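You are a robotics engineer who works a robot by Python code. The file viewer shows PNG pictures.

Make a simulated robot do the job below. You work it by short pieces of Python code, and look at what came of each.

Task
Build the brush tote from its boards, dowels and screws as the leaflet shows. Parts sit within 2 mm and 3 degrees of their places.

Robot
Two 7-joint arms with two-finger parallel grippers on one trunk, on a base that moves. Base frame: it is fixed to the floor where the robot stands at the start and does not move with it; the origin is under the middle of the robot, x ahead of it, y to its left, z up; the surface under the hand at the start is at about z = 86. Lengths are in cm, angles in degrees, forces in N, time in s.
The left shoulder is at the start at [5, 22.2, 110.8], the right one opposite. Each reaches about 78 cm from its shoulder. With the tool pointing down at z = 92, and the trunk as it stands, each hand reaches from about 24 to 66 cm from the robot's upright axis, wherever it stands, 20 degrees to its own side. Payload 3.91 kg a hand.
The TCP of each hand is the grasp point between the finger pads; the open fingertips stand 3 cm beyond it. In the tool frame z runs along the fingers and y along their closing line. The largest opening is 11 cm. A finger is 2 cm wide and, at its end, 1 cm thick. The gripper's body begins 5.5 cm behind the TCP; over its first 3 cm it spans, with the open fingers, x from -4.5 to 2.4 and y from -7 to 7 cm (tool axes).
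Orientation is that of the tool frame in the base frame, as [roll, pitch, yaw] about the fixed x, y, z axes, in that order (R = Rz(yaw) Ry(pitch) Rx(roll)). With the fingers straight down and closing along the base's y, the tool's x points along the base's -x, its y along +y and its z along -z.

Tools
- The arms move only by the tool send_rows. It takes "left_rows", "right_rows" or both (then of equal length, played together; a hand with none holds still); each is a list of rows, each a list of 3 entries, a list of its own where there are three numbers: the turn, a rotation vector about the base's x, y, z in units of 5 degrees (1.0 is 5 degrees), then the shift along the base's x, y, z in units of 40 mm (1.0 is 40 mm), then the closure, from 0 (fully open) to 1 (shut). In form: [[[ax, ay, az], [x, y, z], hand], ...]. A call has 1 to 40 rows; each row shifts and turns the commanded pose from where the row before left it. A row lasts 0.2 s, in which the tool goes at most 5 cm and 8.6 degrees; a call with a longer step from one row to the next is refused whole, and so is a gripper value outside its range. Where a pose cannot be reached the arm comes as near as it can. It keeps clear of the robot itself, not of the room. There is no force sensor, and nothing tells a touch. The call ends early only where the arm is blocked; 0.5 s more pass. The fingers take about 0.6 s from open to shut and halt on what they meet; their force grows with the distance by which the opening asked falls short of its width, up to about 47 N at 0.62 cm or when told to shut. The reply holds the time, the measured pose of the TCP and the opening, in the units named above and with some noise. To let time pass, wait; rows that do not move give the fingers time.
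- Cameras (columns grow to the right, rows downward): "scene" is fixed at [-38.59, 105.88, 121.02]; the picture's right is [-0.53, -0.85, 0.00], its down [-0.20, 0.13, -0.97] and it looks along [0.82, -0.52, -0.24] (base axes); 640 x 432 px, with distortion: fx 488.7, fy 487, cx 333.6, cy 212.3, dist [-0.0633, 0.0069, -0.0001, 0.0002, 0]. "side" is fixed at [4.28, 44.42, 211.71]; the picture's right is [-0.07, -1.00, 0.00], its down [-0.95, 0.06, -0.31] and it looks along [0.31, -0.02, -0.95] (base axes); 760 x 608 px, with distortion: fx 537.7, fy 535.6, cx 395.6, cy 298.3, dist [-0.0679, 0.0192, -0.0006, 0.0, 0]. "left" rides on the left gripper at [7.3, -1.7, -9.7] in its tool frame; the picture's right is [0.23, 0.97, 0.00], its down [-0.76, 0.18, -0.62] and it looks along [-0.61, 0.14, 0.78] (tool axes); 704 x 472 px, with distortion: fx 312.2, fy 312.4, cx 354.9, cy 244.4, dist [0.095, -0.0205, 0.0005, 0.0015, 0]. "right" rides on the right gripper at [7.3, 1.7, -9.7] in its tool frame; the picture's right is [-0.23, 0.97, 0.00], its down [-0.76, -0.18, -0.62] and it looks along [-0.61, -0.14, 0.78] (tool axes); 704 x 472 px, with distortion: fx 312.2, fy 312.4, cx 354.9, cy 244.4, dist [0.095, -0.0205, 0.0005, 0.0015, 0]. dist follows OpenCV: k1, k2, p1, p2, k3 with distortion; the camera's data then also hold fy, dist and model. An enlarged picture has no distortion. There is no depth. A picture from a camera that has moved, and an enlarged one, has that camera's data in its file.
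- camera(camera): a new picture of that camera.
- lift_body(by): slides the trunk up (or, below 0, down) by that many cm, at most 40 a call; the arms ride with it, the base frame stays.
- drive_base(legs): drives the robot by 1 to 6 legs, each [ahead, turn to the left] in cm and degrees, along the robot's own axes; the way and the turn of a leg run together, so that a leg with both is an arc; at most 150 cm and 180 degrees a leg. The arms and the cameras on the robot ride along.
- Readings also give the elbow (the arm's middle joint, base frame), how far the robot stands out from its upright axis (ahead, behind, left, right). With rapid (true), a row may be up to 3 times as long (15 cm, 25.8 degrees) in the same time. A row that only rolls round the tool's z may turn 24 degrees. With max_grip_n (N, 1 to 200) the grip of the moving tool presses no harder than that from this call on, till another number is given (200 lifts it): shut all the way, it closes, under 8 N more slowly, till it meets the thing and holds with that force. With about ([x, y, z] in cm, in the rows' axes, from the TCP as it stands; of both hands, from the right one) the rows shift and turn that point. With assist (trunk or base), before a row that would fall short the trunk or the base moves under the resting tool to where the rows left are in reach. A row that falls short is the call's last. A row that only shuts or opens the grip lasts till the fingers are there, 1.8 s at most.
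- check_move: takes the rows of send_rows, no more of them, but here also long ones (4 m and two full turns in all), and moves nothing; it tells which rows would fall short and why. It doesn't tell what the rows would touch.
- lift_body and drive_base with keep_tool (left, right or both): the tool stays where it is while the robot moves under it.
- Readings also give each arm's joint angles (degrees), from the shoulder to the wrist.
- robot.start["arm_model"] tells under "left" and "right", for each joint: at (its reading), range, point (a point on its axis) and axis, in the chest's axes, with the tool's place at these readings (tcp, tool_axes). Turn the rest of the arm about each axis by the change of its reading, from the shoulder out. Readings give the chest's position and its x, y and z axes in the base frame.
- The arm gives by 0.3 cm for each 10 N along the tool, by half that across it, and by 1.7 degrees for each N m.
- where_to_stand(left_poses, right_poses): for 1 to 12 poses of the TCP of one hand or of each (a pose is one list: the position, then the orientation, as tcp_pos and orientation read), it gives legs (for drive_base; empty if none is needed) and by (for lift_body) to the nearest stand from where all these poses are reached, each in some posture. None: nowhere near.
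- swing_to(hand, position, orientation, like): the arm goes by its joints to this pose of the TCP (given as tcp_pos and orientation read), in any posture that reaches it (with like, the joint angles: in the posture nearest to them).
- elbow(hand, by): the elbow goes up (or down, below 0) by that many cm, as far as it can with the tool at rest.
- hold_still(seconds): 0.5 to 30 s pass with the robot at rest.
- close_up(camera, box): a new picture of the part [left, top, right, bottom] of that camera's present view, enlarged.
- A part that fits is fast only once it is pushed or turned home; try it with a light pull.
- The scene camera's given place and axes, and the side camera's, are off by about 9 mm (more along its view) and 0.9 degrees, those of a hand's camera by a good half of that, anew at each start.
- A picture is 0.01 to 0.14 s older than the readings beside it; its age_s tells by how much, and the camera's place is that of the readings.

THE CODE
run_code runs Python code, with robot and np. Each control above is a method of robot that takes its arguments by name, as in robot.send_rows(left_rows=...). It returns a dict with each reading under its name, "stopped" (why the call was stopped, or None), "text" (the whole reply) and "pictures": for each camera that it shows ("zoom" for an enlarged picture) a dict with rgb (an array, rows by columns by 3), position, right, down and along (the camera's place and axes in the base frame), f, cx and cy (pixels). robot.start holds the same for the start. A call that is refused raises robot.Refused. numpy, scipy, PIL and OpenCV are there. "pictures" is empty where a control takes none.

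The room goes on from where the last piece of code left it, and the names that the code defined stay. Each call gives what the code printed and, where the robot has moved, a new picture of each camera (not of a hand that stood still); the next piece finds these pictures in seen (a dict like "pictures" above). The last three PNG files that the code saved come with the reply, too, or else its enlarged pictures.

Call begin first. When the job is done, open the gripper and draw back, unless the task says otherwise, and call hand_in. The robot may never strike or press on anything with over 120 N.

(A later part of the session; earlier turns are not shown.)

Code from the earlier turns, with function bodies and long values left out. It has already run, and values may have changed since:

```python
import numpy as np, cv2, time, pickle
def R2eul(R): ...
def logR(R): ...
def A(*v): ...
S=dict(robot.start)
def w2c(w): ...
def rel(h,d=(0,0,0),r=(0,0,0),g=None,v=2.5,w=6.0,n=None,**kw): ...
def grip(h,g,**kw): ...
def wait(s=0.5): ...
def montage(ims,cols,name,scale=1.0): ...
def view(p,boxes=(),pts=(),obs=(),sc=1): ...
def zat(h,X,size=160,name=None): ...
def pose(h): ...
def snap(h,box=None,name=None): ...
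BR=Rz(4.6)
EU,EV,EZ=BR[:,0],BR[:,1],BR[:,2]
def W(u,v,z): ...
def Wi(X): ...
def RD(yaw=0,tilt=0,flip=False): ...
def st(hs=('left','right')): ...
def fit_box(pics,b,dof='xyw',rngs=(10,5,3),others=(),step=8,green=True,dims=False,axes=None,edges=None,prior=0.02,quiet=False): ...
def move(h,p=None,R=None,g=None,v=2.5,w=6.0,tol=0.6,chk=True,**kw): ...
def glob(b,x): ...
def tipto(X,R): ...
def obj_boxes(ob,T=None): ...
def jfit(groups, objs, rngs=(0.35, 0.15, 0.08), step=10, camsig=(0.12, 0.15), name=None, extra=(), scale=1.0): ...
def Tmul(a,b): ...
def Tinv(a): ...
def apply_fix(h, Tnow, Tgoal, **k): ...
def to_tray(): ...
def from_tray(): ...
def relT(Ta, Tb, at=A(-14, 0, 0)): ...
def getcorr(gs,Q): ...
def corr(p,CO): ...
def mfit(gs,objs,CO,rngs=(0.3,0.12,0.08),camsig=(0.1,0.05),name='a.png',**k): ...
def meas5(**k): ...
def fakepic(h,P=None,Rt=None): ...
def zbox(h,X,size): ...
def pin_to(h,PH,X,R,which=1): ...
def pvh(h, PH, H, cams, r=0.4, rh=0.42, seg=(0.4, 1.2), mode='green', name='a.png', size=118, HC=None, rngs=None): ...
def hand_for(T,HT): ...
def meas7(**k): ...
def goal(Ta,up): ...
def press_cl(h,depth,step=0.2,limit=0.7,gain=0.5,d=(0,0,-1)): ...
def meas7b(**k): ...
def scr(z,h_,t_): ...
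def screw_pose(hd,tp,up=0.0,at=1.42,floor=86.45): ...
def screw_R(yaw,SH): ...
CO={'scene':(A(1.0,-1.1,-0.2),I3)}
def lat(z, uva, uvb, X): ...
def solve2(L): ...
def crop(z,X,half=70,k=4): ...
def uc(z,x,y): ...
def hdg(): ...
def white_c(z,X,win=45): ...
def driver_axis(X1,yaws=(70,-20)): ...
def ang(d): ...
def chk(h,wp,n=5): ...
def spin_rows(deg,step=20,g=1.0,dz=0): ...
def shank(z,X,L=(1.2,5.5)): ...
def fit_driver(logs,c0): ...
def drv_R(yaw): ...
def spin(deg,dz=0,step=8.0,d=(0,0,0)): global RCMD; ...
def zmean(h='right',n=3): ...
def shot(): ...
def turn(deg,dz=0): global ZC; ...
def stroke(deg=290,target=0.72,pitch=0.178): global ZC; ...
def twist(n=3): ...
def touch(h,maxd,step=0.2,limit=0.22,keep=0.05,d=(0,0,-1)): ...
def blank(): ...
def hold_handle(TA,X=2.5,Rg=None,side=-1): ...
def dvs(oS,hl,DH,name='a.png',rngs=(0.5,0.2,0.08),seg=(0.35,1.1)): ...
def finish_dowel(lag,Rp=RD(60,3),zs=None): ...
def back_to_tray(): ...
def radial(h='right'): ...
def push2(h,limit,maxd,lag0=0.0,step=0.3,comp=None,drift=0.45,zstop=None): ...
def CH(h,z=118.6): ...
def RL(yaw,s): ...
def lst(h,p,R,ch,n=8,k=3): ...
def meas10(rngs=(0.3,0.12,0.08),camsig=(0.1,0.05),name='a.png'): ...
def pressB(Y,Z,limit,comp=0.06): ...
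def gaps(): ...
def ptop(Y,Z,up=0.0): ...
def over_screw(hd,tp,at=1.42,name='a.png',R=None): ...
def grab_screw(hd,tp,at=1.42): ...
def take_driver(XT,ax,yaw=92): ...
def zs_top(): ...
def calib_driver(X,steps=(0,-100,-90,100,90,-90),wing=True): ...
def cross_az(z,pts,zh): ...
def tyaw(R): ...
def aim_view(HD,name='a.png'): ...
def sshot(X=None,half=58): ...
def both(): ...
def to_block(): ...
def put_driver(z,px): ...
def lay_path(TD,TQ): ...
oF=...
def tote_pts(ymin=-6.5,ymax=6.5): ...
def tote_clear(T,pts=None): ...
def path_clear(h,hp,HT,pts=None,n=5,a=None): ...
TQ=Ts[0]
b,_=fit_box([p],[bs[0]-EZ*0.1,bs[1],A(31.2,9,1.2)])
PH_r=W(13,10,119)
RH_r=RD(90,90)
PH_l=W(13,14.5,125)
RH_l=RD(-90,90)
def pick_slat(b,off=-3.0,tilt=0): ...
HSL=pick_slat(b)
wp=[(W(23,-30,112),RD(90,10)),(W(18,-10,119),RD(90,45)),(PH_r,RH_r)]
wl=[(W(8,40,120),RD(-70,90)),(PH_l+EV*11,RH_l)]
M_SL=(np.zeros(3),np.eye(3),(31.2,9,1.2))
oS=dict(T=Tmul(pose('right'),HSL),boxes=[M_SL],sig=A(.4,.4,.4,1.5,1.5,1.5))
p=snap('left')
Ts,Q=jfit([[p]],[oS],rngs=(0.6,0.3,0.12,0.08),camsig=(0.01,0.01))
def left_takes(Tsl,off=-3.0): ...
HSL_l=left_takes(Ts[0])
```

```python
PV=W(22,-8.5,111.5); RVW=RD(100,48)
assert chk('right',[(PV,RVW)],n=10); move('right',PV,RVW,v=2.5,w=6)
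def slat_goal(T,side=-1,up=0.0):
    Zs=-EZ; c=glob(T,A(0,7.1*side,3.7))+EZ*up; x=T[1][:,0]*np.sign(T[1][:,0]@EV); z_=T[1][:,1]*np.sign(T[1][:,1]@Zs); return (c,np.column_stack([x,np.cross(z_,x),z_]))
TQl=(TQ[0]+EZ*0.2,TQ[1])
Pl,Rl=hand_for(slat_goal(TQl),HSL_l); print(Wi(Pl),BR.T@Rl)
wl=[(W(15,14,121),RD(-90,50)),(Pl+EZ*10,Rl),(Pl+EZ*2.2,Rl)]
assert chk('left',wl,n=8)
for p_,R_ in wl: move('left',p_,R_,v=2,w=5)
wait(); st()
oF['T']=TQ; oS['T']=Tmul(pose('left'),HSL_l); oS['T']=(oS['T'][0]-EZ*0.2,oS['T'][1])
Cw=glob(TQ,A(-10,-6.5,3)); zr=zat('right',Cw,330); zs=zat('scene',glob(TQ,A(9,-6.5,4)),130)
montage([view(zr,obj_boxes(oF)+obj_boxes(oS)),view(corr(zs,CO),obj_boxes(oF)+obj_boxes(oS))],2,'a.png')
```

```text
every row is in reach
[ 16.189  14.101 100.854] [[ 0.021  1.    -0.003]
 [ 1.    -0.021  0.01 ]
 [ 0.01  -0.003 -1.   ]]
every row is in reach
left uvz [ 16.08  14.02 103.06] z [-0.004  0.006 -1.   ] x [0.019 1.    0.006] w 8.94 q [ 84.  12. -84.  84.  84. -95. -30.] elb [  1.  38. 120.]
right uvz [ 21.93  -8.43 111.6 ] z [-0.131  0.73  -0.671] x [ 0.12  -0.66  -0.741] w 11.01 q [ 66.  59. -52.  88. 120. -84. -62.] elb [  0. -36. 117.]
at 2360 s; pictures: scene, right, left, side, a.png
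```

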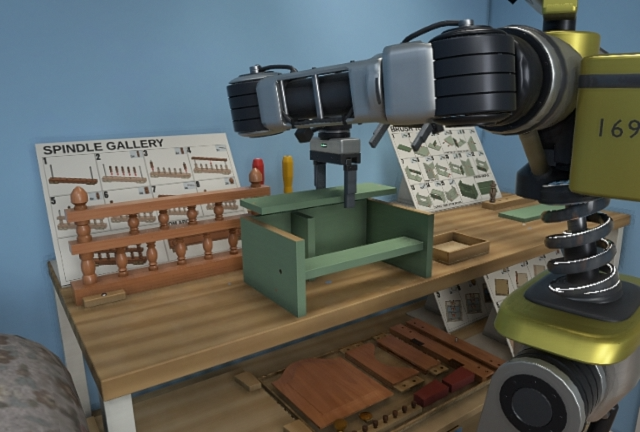

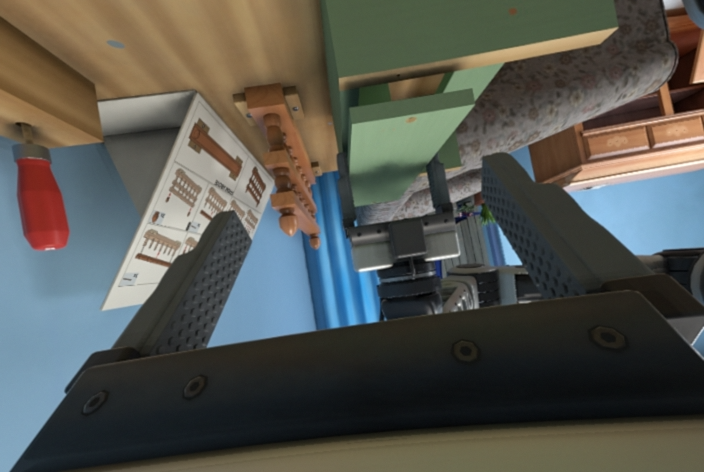

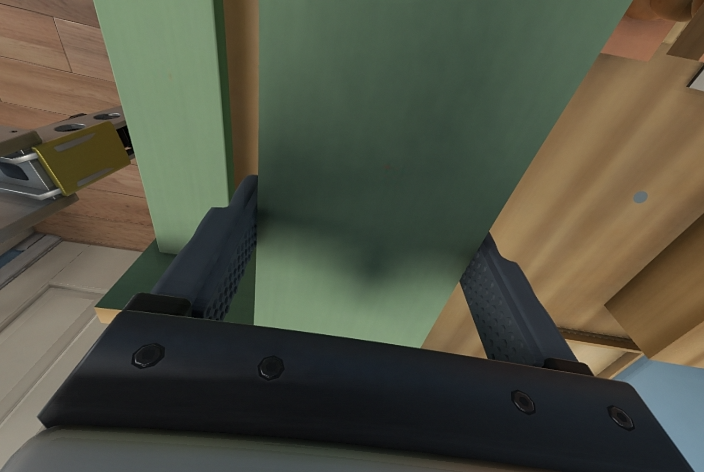

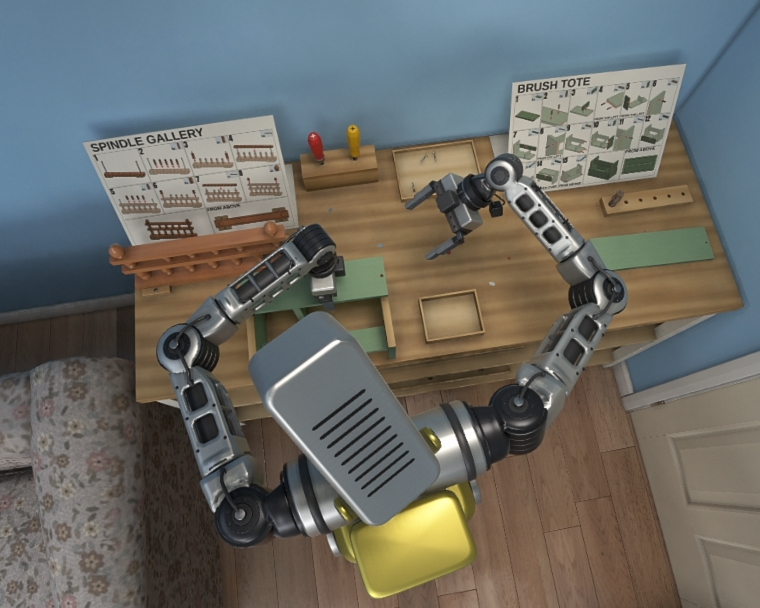

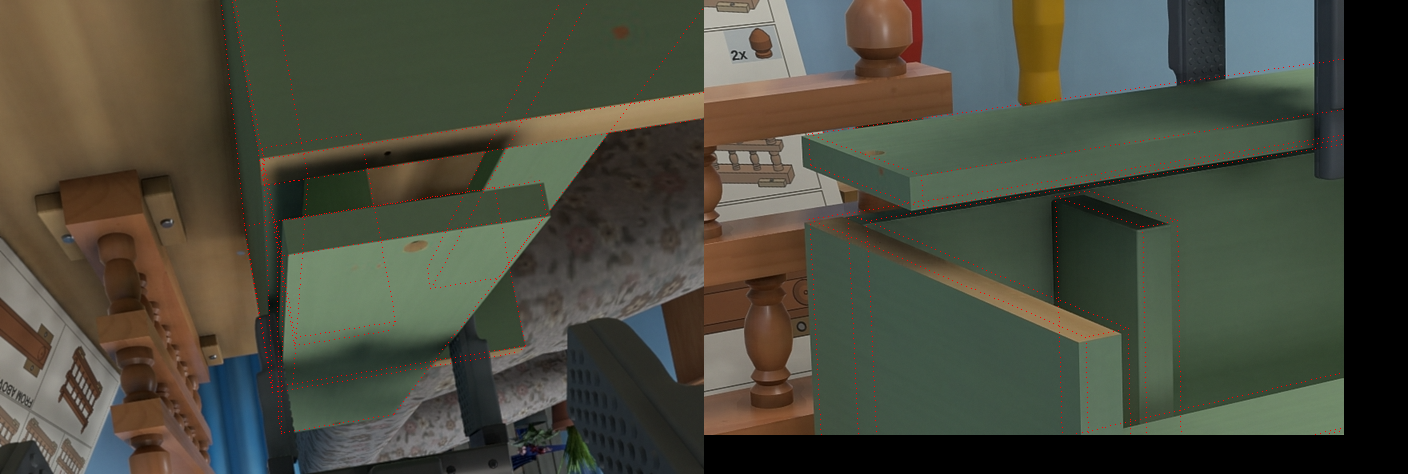

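```python
CO['right']=(np.zeros(3),np.eye(3)); CO['left']=(A(0,0,-0.2),np.eye(3)); CO['scene']=(CO['scene'][0]+0.25*A(-0.53,-0.85,0)+A(0,0,-0.15),CO['scene'][1])
oF['sig']=A(.3,.3,.2,.1,.1,.6); oS['sig']=A(.4,.4,.3,1,1,1.5)
def meas12(side=-1,rngs=(0.3,0.12,0.08),camsig=(0.1,0.05),cams=('right','scene','left')):
    T=oF['T']; sx=np.sign(T[1][:,0]@EV); gs=[]
    if 'right' in cams: gs.append([zat('right',glob(T,A(-10*sx,6.5*side,3)),330)])
    if 'scene' in cams: gs.append([zat('scene',glob(T,A(10*sx,6.5*side,4)),130),zat('scene',glob(T,A(-8*sx,6.5*side,8)),130)])
    if 'left' in cams: gs.append([snap('left')])
    Ts=mfit(gs,[oF,oS],CO,rngs=rngs,camsig=camsig); Tg=slat_goal(Ts[0],side)
    for nm,x in (('near',-14.8),('far ',14.8)): print(nm,end=''); relT(Tg,Ts[1],at=A(x,0,0))
    return Ts,Tg
Ts,Tg=meas12(rngs=(0.6,0.3,0.15,0.08),camsig=(0.25,0.2))
```

```text
jfit edges 1136 pins 0 holes 0 med 0.011 inl 0.95
near  off [-0.261 -0.008  2.288] turn [-0.21  0.21 -0.52]
far   off [ 0.007 -0.011  2.176] turn [-0.21  0.21 -0.52]
at 2360 s; pictures: a.png
```

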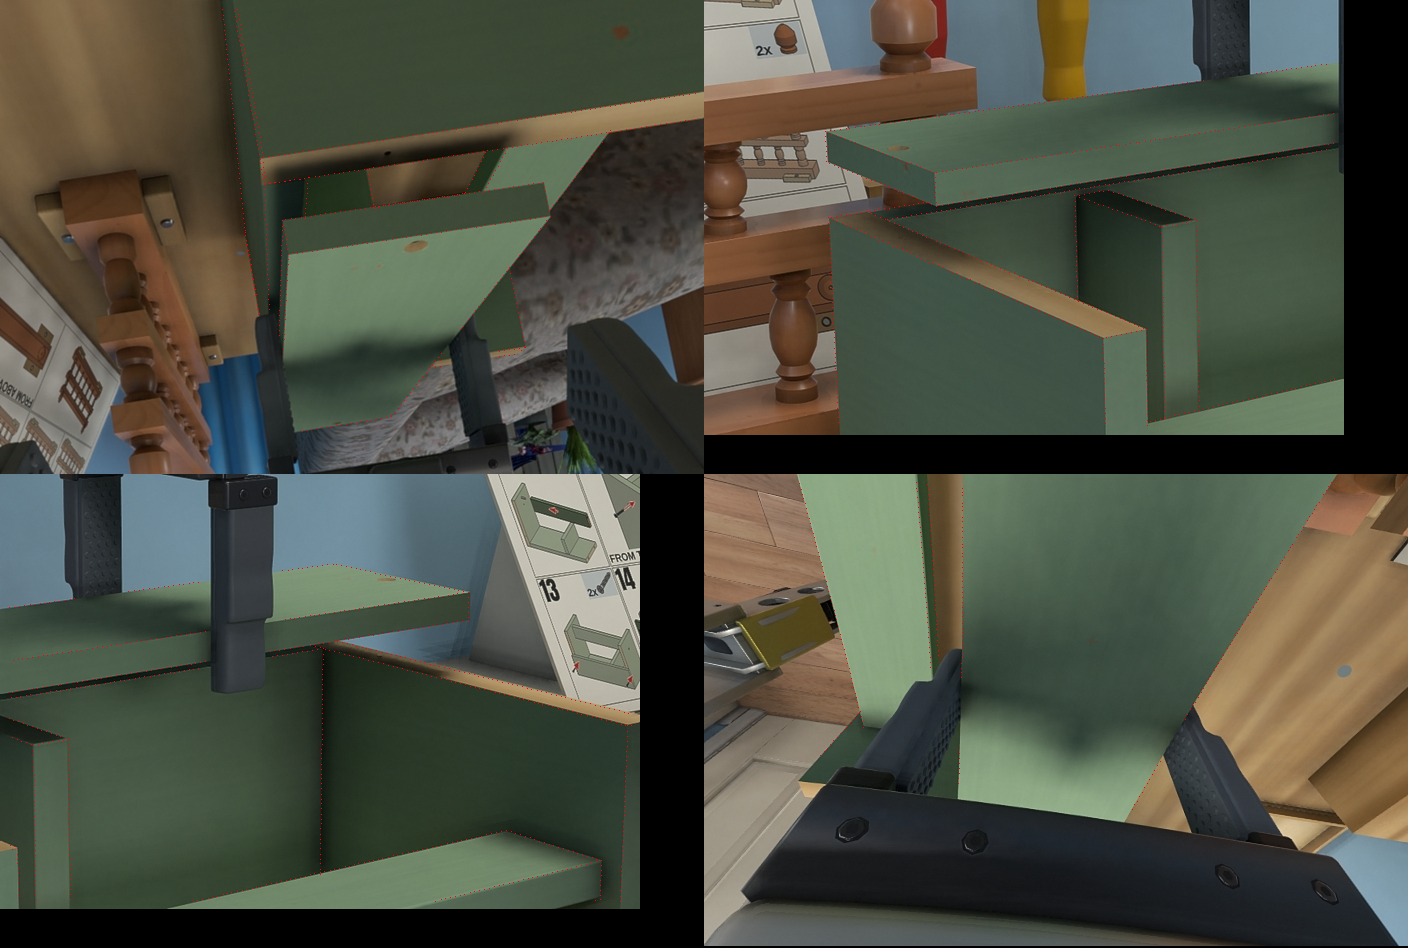

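```python
def slat_fix(Ts,Tg,up,du=0.0):
    P0=pose('left'); Tn=(Tg[0]+EZ*up+EU*du,Tg[1]); apply_fix('left',Ts[1],Tn,v=0.5,w=1); wait(); oS['T']=Tn
slat_fix(Ts,Tg,1.6,0.15); Ts,Tg=meas12()
slat_fix(Ts,Tg,0.4,0.12); Ts,Tg=meas12()
```

```text
fix [ 0.277  0.01  -0.632] turn [ 0.21 -0.21  0.52]
  jfit edges 1073 pins 0 holes 0 med 0.010 inl 0.94
near  off [ 0.111 -0.083  1.645] turn [ 0.06 -0.07 -0.04]
far   off [ 0.132 -0.083  1.674] turn [ 0.06 -0.07 -0.04]
  fix [-0.001  0.083 -1.26 ] turn [-0.06  0.07  0.04]
  jfit edges 965 pins 0 holes 0 med 0.010 inl 0.95
near  off [ 0.19  -0.058  0.402] turn [ 0.05 -0.02 -0.05]
far   off [ 0.218 -0.058  0.426] turn [ 0.05 -0.02 -0.05]
at 2363 s; pictures: scene, left, side, a.png
```

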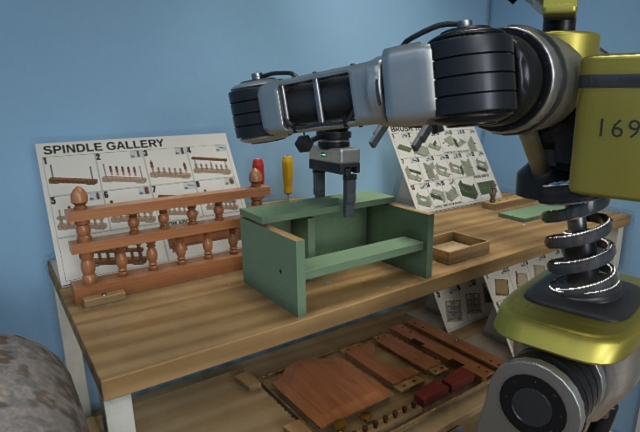

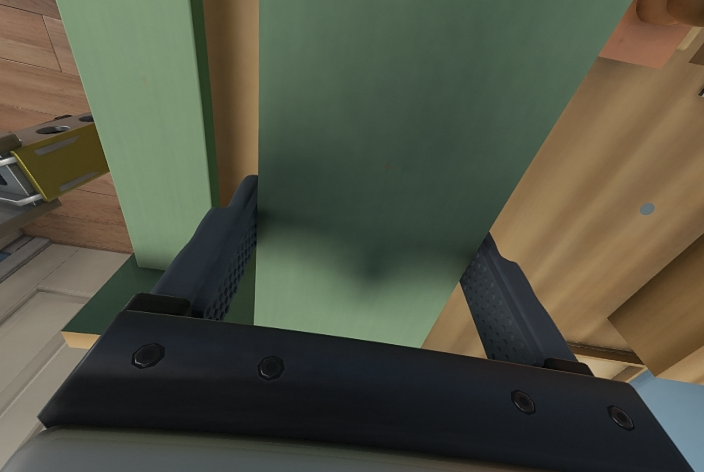

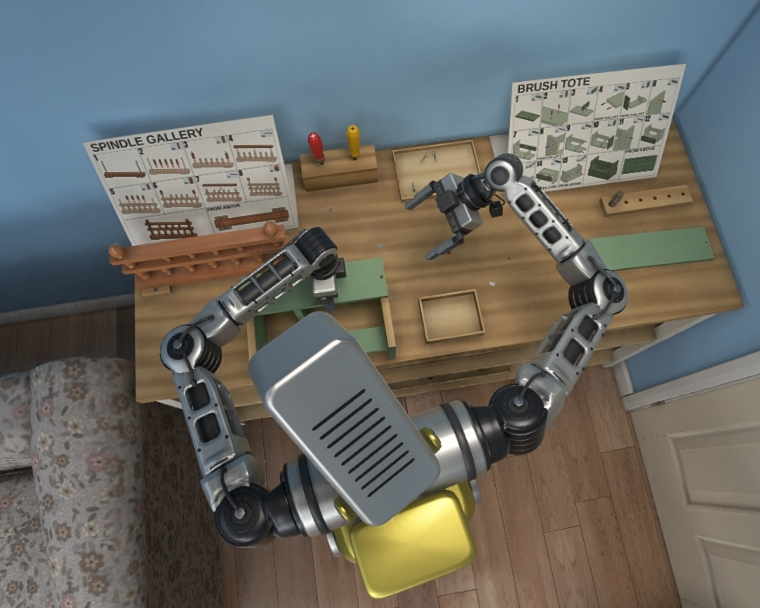

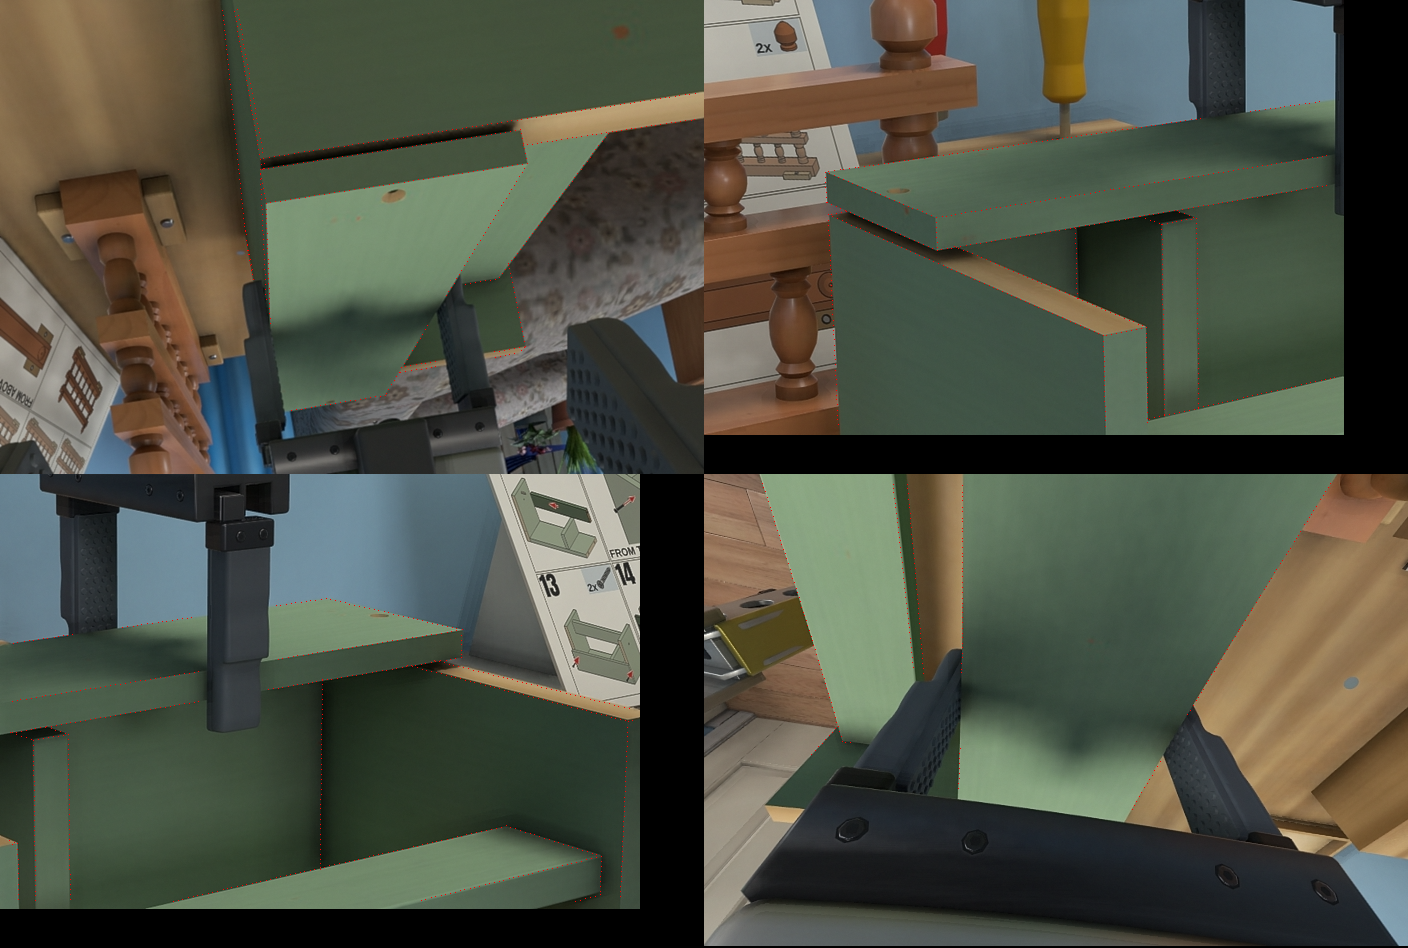

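```python
import inspect
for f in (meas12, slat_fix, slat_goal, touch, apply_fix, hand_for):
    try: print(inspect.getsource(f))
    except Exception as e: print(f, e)
print(pose('left'), pose('right'))
```

```text
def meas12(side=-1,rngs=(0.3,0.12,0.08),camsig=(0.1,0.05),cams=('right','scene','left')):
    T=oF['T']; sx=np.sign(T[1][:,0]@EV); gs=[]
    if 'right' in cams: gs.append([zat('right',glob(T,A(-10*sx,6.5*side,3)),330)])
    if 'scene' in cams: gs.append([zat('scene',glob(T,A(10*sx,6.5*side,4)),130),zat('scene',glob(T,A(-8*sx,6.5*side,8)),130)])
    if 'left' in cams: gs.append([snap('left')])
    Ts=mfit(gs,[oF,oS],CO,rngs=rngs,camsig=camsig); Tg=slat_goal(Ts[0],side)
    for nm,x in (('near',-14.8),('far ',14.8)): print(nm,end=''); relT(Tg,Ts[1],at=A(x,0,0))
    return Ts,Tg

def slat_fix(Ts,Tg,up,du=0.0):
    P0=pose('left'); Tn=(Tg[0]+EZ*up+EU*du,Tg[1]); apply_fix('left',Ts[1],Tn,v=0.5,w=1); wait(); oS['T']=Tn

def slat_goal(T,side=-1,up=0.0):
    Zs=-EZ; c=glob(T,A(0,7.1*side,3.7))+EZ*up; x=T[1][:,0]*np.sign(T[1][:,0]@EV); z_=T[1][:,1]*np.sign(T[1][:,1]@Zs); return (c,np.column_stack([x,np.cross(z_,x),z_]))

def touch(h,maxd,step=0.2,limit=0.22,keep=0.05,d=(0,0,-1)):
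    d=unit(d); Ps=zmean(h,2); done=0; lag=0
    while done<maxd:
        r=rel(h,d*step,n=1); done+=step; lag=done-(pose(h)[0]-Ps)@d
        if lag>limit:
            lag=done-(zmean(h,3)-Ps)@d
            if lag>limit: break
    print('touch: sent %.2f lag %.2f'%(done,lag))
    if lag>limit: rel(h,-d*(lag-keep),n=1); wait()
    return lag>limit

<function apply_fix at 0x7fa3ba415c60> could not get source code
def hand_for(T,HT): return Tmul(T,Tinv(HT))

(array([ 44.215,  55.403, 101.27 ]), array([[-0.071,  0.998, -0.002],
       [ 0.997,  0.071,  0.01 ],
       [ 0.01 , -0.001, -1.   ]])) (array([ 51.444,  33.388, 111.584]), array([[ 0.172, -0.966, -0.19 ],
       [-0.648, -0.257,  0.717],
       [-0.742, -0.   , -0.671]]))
at 2363 s; pictures: none, as the robot has not moved
```

```python
slat_fix(Ts,Tg,0.15,0.03)
Ts,Tg=meas12()
```

```text
fix [-0.174  0.058 -0.264] turn [-0.05  0.02  0.05]
  jfit edges 927 pins 0 holes 0 med 0.008 inl 0.93
near  off [0.112 0.047 0.184] turn [-0.01 -0.24 -0.01]
far   off [0.116 0.047 0.181] turn [-0.01 -0.24 -0.01]
at 2364 s; pictures: scene, side, a.png
```

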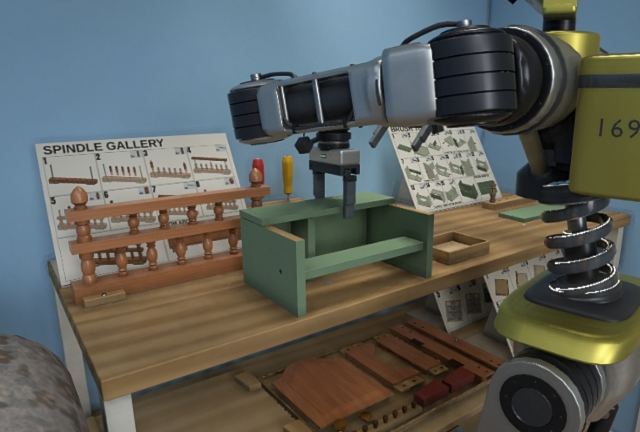

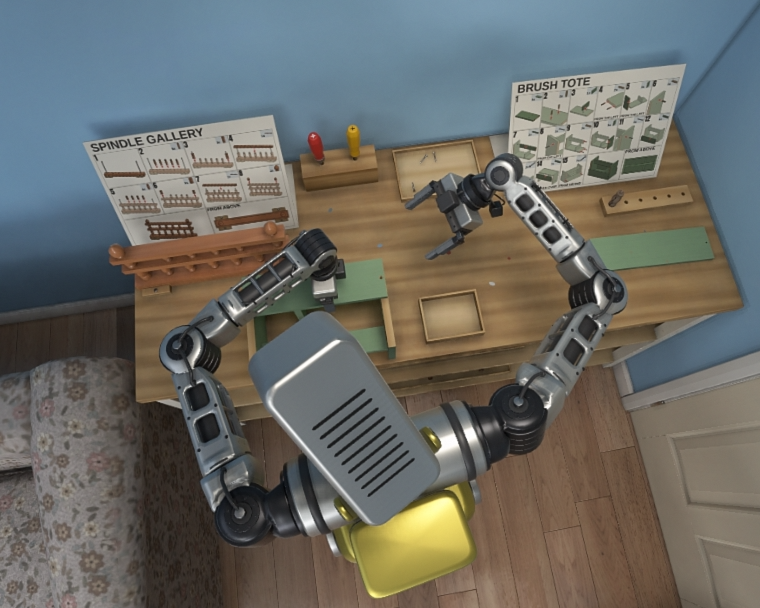

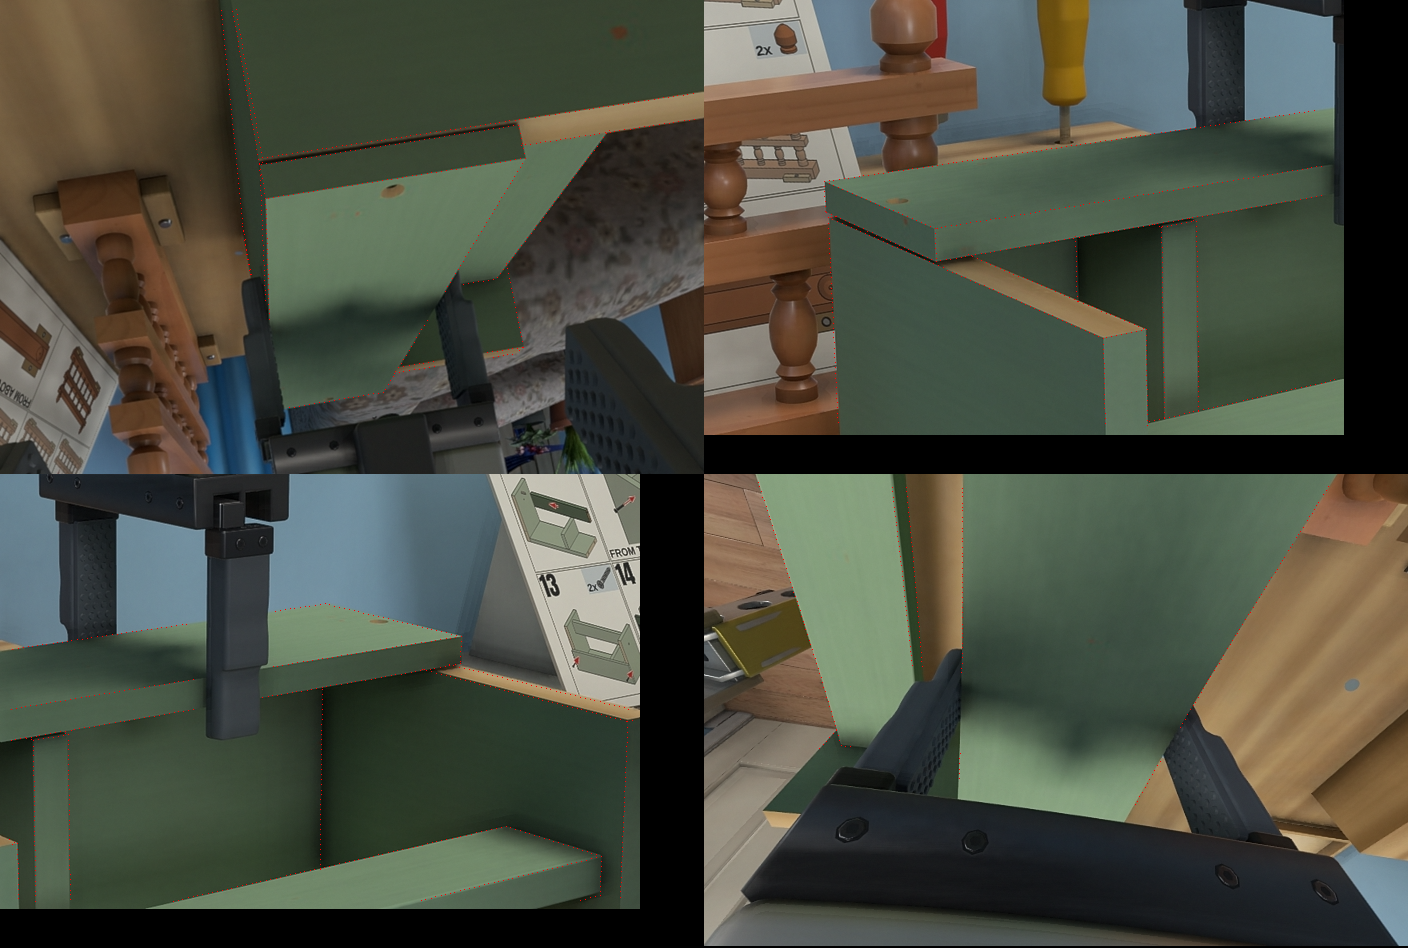

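```python
slat_fix(Ts,Tg,0.1,0.0)
Ts,Tg=meas12()
```

```text
fix [-0.114 -0.047 -0.083] turn [0.01 0.24 0.01]
  jfit edges 956 pins 0 holes 0 med 0.010 inl 0.92
near  off [0.197 0.026 0.051] turn [ 0.08 -0.12  0.37]
far   off [0.005 0.027 0.094] turn [ 0.08 -0.12  0.37]
at 2365 s; pictures: scene, side, a.png
```

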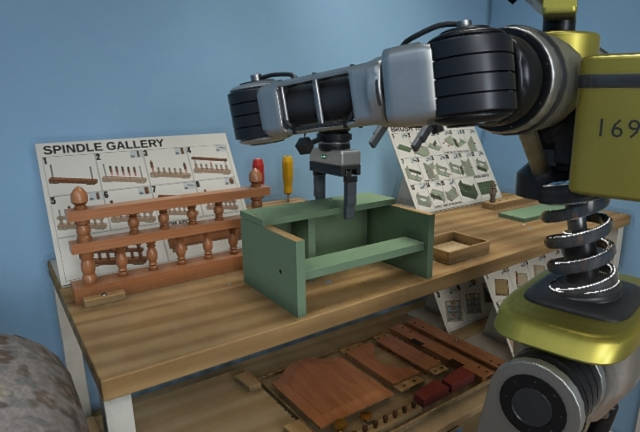

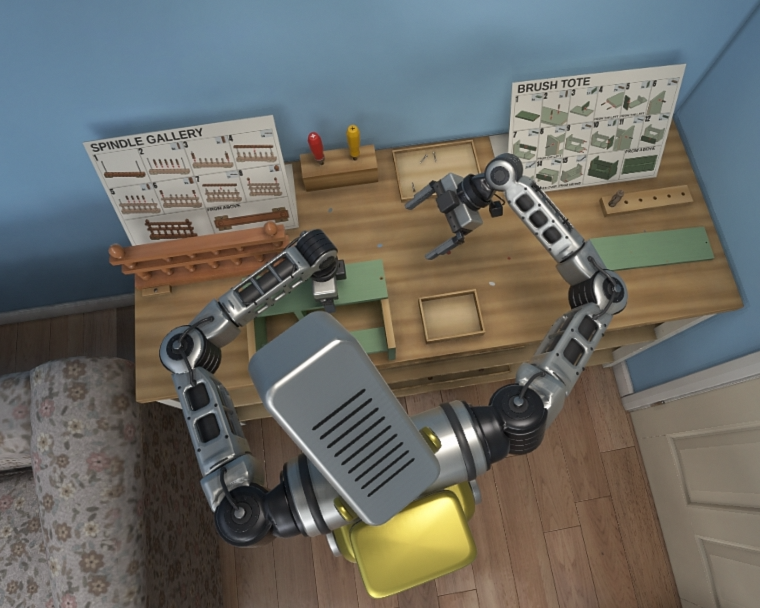

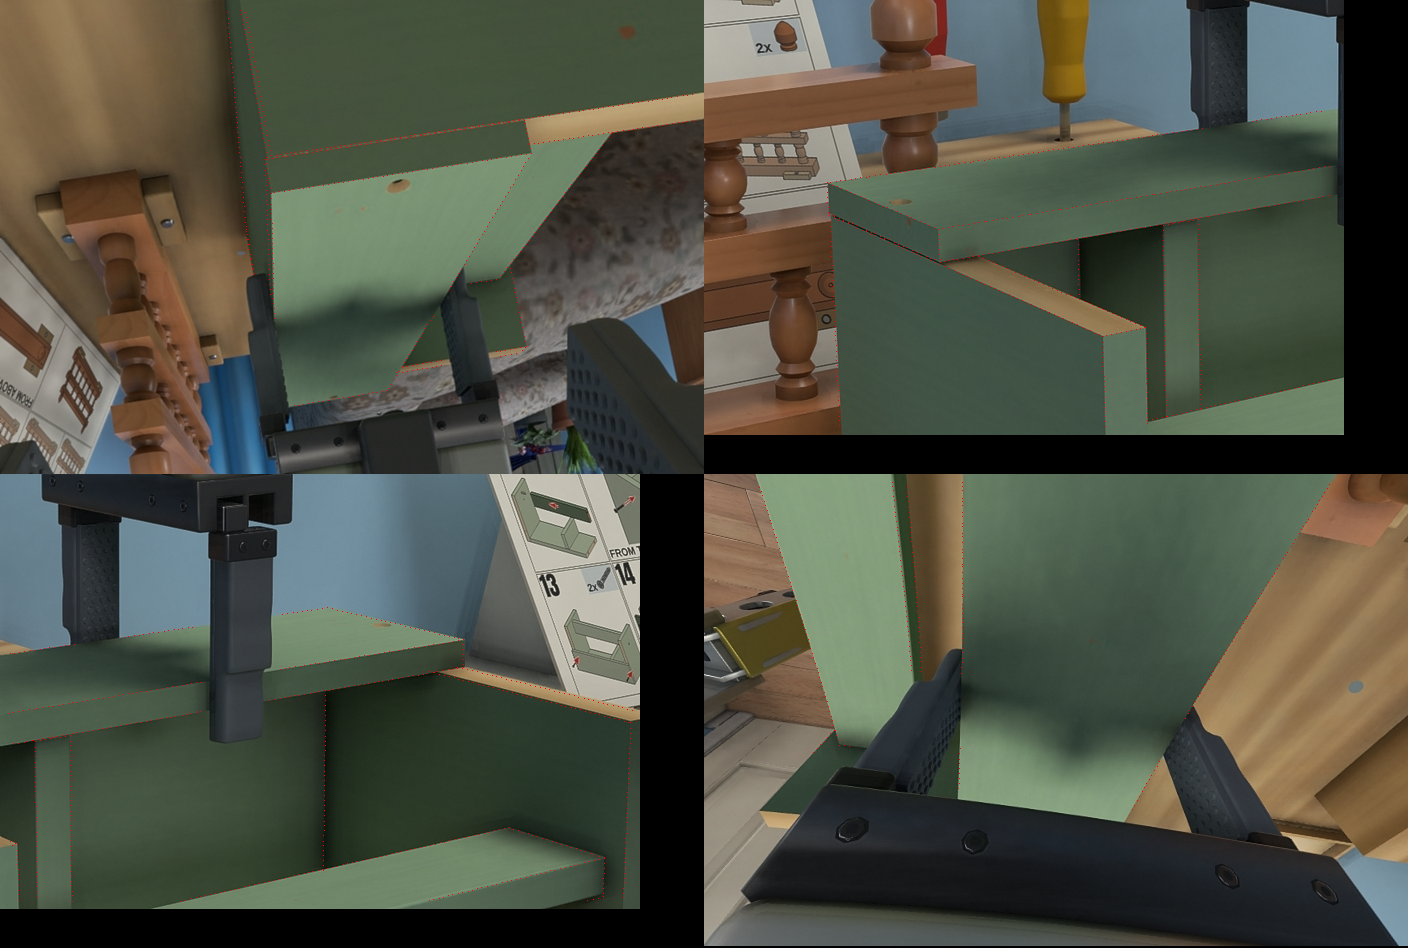

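```python
print(Wi(oF['T'][0]), Wi(TQ[0])); relT(TQ,oF['T'])
Ts,Tg=meas12()
print(Wi(oF['T'][0])); relT(TQ,oF['T']); print(Wi(Ts[1][0]), Wi(pose('left')[0]))
```

```text
[19.755 16.937 92.418] [19.954 16.997 92.513]
  off [-0.266 -0.06  -0.121] turn [ 0.11 -0.02 -0.28]
  jfit edges 946 pins 0 holes 0 med 0.010 inl 0.93
near  off [0.2   0.019 0.056] turn [ 0.08 -0.13  0.38]
far   off [0.004 0.02  0.096] turn [ 0.08 -0.13  0.38]
[19.755 16.926 92.415]
  off [-0.267 -0.07  -0.126] turn [ 0.12 -0.01 -0.28]
[16.148 16.962 99.587] [ 16.236  14.13  100.872]
at 2365 s; pictures: a.png
```

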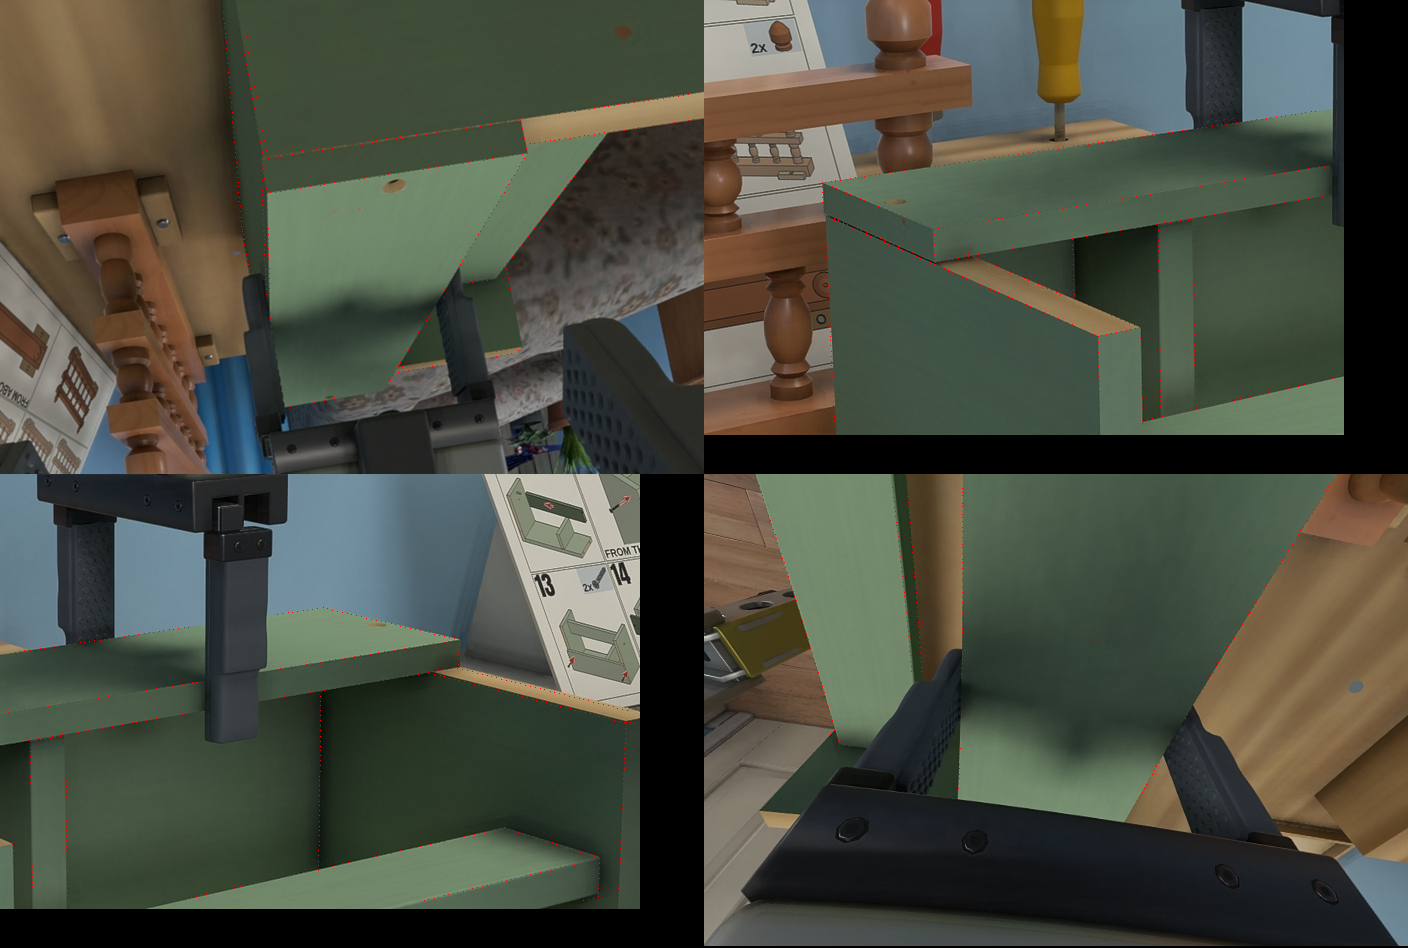

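```python
slat_fix(Ts,Tg,0.0,0.11)
touch('left',0.6,step=0.08,limit=0.12,keep=0.02)
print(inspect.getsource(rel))
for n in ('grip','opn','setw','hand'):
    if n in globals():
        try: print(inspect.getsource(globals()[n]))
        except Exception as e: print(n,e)
Ts,Tg=meas12()
```

```text
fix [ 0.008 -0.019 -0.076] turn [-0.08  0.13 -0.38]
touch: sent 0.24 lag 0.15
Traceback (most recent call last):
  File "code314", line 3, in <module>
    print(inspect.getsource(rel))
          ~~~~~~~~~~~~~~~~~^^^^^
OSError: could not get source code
at 2368 s; pictures: scene, side, 3536_zoom.png, 3537_zoom.png, 3538_zoom.png
```

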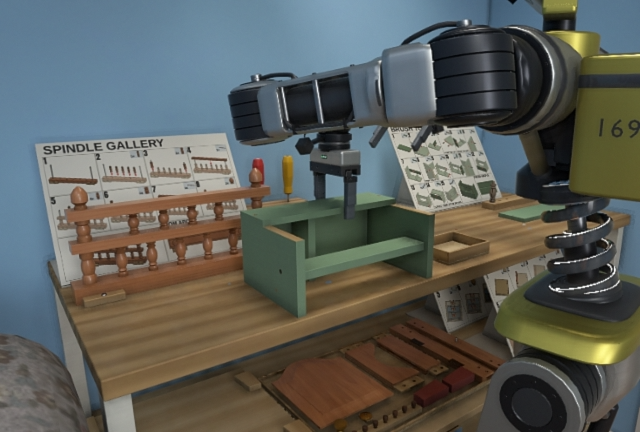

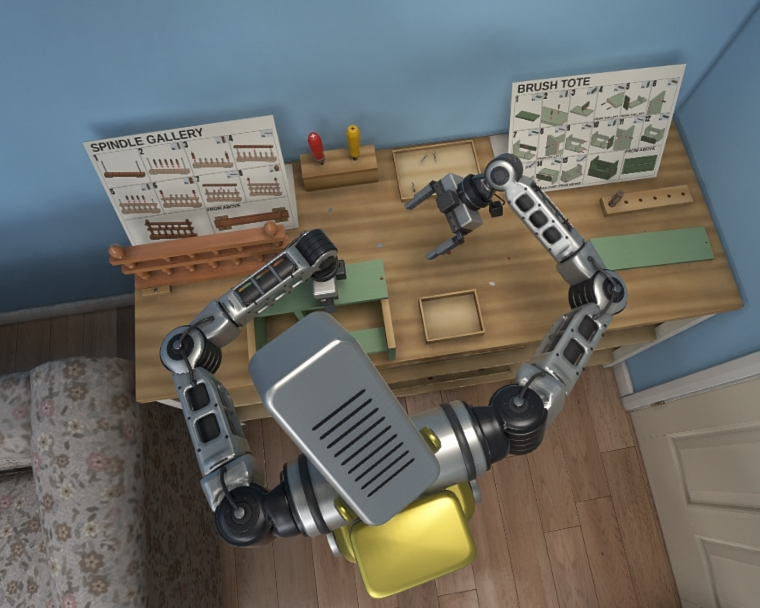

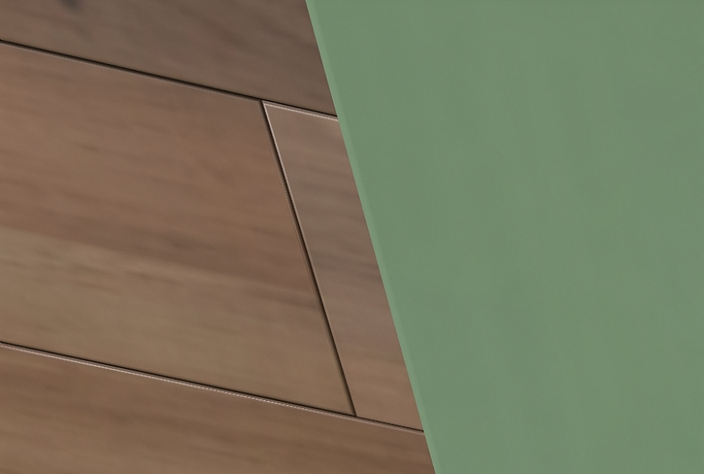

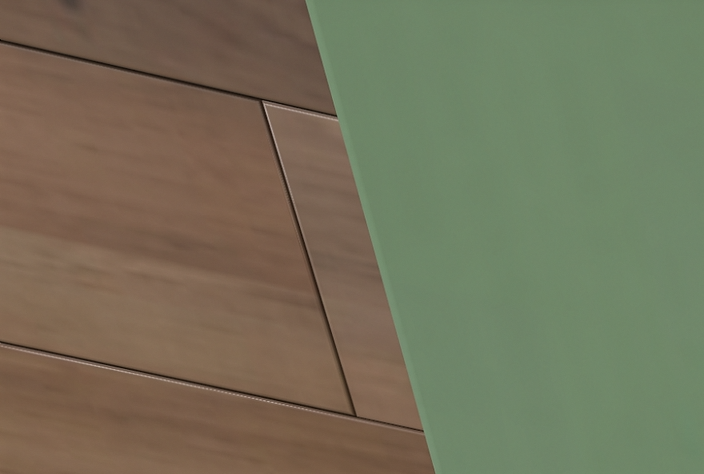

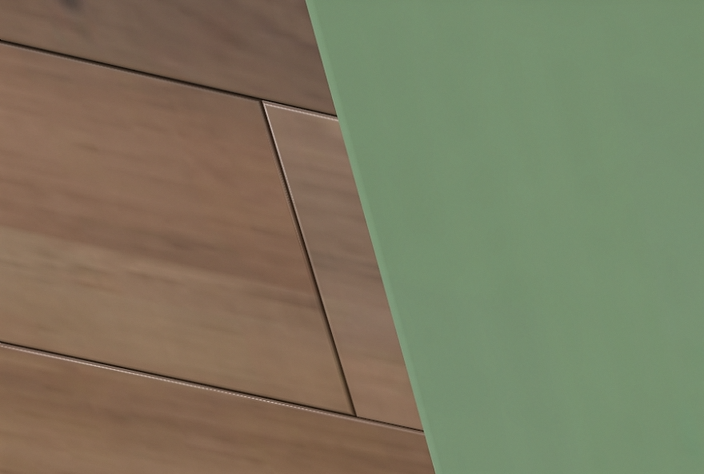

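```python
import types
out=[]
for n,f in list(globals().items()):
    if isinstance(f,types.FunctionType) and f.__globals__ is globals():
        try: out.append(n+str(inspect.signature(f)).replace(' ','').replace('array',''))
        except Exception as e: out.append(n)
s=' '.join(out); print(len(s)); print(s[:5600])
Ts,Tg=meas12()
```

```text
5107
save(p,name) zoom(cam,box,name=None) Kof(p) ray(p,uv,d=None) onz(p,uv,z) proj(p,X,d=None) rv(ax,deg) Rx(d) Ry(d) Rz(d) eul2R(e) R2eul(R) logR(R) expR(v) unit(v) A(*v) frame(z,x) _rod(a,t) fk(h,q,full=False) ik1(h,p,R,q0,it=60,center=0.0) upd(r) pose(h) joints(h) chest() margin(h,q) iks(h,p,R,ch=None,n=24,seed=0,center=15) show_iks(h,p,R,ch=None,**k) st(hs=('left','right')) Rdown(yaw=0,tilt=0,flip=False) w2c(w) mkrows(p0,R0,p1,R1,g,v=2.5,w=6.0,n=None,ease=True) zrow(g) send(rows_by_hand,**kw) check(h,rows) move(h,p=None,R=None,g=None,v=2.5,w=6.0,tol=0.6,chk=True,**kw) rel(h,d=(0,0,0),r=(0,0,0),g=None,v=2.5,w=6.0,n=None,**kw) grip(h,g,**kw) swing(h,p,R,like=None) wait(s=0.5) snap(h,box=None,name=None) camT(p) montage(ims,cols,name,scale=1.0) blob(p,uv,kind,win=14) camC(p,d=None) onplane(p,uv,P,n) tri(obs) detect(pics,FE,win=14) bundle(O,FE,cams,fixed=()) line3(p1,a,p2,b) trymove(h,P,R,**k) handmask(p) box_samples(p,c,R,dim,step_px=8,mode='all',end=0.06) box_hit(o,X,c,R,dim,eps=0.05) grip_boxes(h,P,R,w) occl(p) edge_obs(p,c,R,dim,rng=5,step_px=8,mode='all',others=(),edges=None,thr=6,green=False) edge_res(ob,c,R,dim,d=None,p=None) draw_box(im,p,c,R,dim,col=(255,0,0),sc=1) view(p,boxes=(),pts=(),obs=(),sc=1) box_from(p,uvs,z,T) kinp(p,k) gfit(pics,OB,OF,sig,verbose=True) gather(pics,rng) rawpose(h) kcorr(h,q,Rt) finish(p) zbox(h,X,size) zat(h,X,size=160,name=None) toolpic(p) fit_shift(p,boxes,rng=3) rpose(h) fakepic(h,P=None,Rt=None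) W(u,v,z) Wi(X) Wd(u,v,z) Fr(z,x) RD(yaw=0,tilt=0,flip=False) pbox(b,n='') fit_box(pics,b,dof='xyw',rngs=(10,5,3),others=(),step=8,green=True,dims=False,axes=None,edges=None,prior=0.02,quiet=False) pull_to_edge(h,key,u_end=2.1,gw=0.05) arm_spheres(h,q,ch=None,w=11) clear(h,q,ch=None,w=11,skip=()) jpath(h,q0,q1,n=16) drive(legs,**kw) lift(by,**kw) track(h,poses,q0,ch=None,n=8) inhand(h,b) inworld(h,b,T=None) fit_hole(p,c,n,r0,span=0.6,iters=3,N=48,mode='green',quiet=True) circ(c,n,r,N=24) dots(im,p,X,col=(255,0,255),sc=1) loc(b,X) glob(b,x) look_pose(h,X,R,dist,px=(355,120)) look(h,X,R,dist,px=(355,120),**k) f(T,HT) cyl_pts(c0,c1,r) strip(p,a,b,half,ns=60,dt=0.008) fit_cyl(p,a,b,r,rng=0.35,slope=0.12,rtol=0.12,chroma=2.0) draw_cyl(im,f,col=(255,0,255)) cplane(f) tipto(X,R) find_hole(z,c,n,r=0.4,srch=1.0) pin_world(h,PH) pin_vs_hole(h,PH,H,cams,r=0.4,rh=0.42,seg=(0.25,1.3),rng=0.35,mode='green',name='a.png',span=0.6,size=118) press(h,depth,step=0.25,limit=0.8,d=(0,0,-1),g=None,quiet=False) ov(c,PH,h='right',r=0.28) height(z,uv_hole,uv_top,zh) pick_dowel(i,R=None,depth=1.1) push_home(h,top,R,limit=2.5,maxd=5.5,step=0.3,still=3) RL(yaw,s) obj_boxes(ob,T=None) obj_pins(ob,T=None) obj_holes(ob,T=None) hidden(p,X,boxes) jfit(groups,objs,rngs=(0.35,0.15,0.08),step=10,camsig=(0.12,0.15),name=None,extra=(),scale=1.0) Tmul(a,b) Tinv(a) ortho(R) apply_fix(h,Tnow,Tgoal,**k) goal(Ta,up) views(h,C,size=250) info() meas_div(gap,name='b.png') div_press(y,gap,limit,maxd=3.6) press2(h,limit,maxd,first=0,step=0.15,d=(0,0,-1)) rows_from(ds,g,rs=None) in_cam_frame(T,Qp,p) rock_press(h,axis,target,cycles,amp=5,comp=None,stop=0.015,n=3,maxwent=9,log=True) dowel_vs(oS,hl,DH,cams=('right','scene'),name='a.png',rngs=(0.5,0.2,0.08),seg=(0.35,1.1)) heading() cr(z) to_tray() from_tray() relT(Ta,Tb,at=([-14.,0.,0.]))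 meas5(**k) getcorr(gs,Q) corr(p,CO) mfit(gs,objs,CO,rngs=(0.3,0.12,0.08),camsig=(0.1,0.05),name='a.png',**k) pin_to(h,PH,X,R,which=1) pvh(h,PH,H,cams,r=0.4,rh=0.42,seg=(0.4,1.2),mode='green',name='a.png',size=118,HC=None,rngs=None) hand_for(T,HT) meas7(**k) press_cl(h,depth,step=0.2,limit=0.7,gain=0.5,d=(0,0,-1)) meas7b(**k) scr(z,h_,t_) screw_pose(hd,tp,up=0.0,at=1.42,floor=86.45) screw_R(yaw,SH) lat(z,uva,uvb,X) solve2(L) crop(z,X,half=70,k=4) uc(z,x,y) hdg() white_c(z,X,win=45) driver_axis(X1,yaws=(70,-20)) ang(d) chk(h,wp,n=5) spin_rows(deg,step=20,g=1.0,dz=0) shank(z,X,L=(1.2,5.5)) fit_driver(logs,c0) drv_R(yaw) spin(deg,dz=0,step=8.0,d=(0,0,0)) zmean(h='right',n=3) shot() turn(deg,dz=0) stroke(deg=290,target=0.72,pitch=0.178) twist(n=3) touch(h,maxd,step=0.2,limit=0.22,keep=0.05,d=(0,0,-1)) blank() hold_handle(TA,X=2.5,Rg=None,side=-1) dvs(oS,hl,DH,name='a.png',rngs=(0.5,0.2,0.08),seg=(0.35,1.1)) finish_dowel(lag,Rp=([[-0.428,-0.903,0.022],
[-0.902,0.429,0.047],
[-0.052,0.,-0.999]]),zs=None) back_to_tray() radial(h='right') push2(h,limit,maxd,lag0=0.0,step=0.3,comp=None,drift=0.45,zstop=None) CH(h,z=118.6) lst(h,p,R,ch,n=8,k=3) meas10(rngs=(0.3,0.12,0.08),camsig=(0.1,0.05),name='a.png') ptop(Y,Z,up=0.0) pressB(Y,Z,limit,comp=0.06) gaps() over_screw(hd,tp,at=1.42,name='a.png',R=None) grab_screw(hd,tp,at=1.42) take_driver(XT,ax,yaw=92) zs_top() calib_driver(X,steps=(0,-100,-90,100,90,-90),wing=True) cross_az(z,pts,zh) tyaw(R) aim_view(HD,name='a.png') sshot(X=None,half=58) both() to_block() put_driver(z,px) lay_path(TD,TQ) tote_pts(ymin=-6.5,ymax=6.5) tote_clear(T,pts=None) path_clear(h,hp,HT,pts=None,n=5,a=None) pick_slat(b,off=-3.0,tilt=0) left_takes(Tsl,off=-3.0) slat_goal(T,side=-1,up=0.0) meas12(side=-1,rngs=(0.3,0.12,0.08),camsig=(0.1,0.05),cams=('right','scene','left'))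 slat_fix(Ts,Tg,up,du=0.0)
  jfit edges 872 pins 0 holes 0 med 0.009 inl 0.93
near  off [ 0.186 -0.03   0.042] turn [-0.08  0.01  0.28]
far   off [ 0.041 -0.029  0.001] turn [-0.08  0.01  0.28]
at 2368 s; pictures: a.png
```

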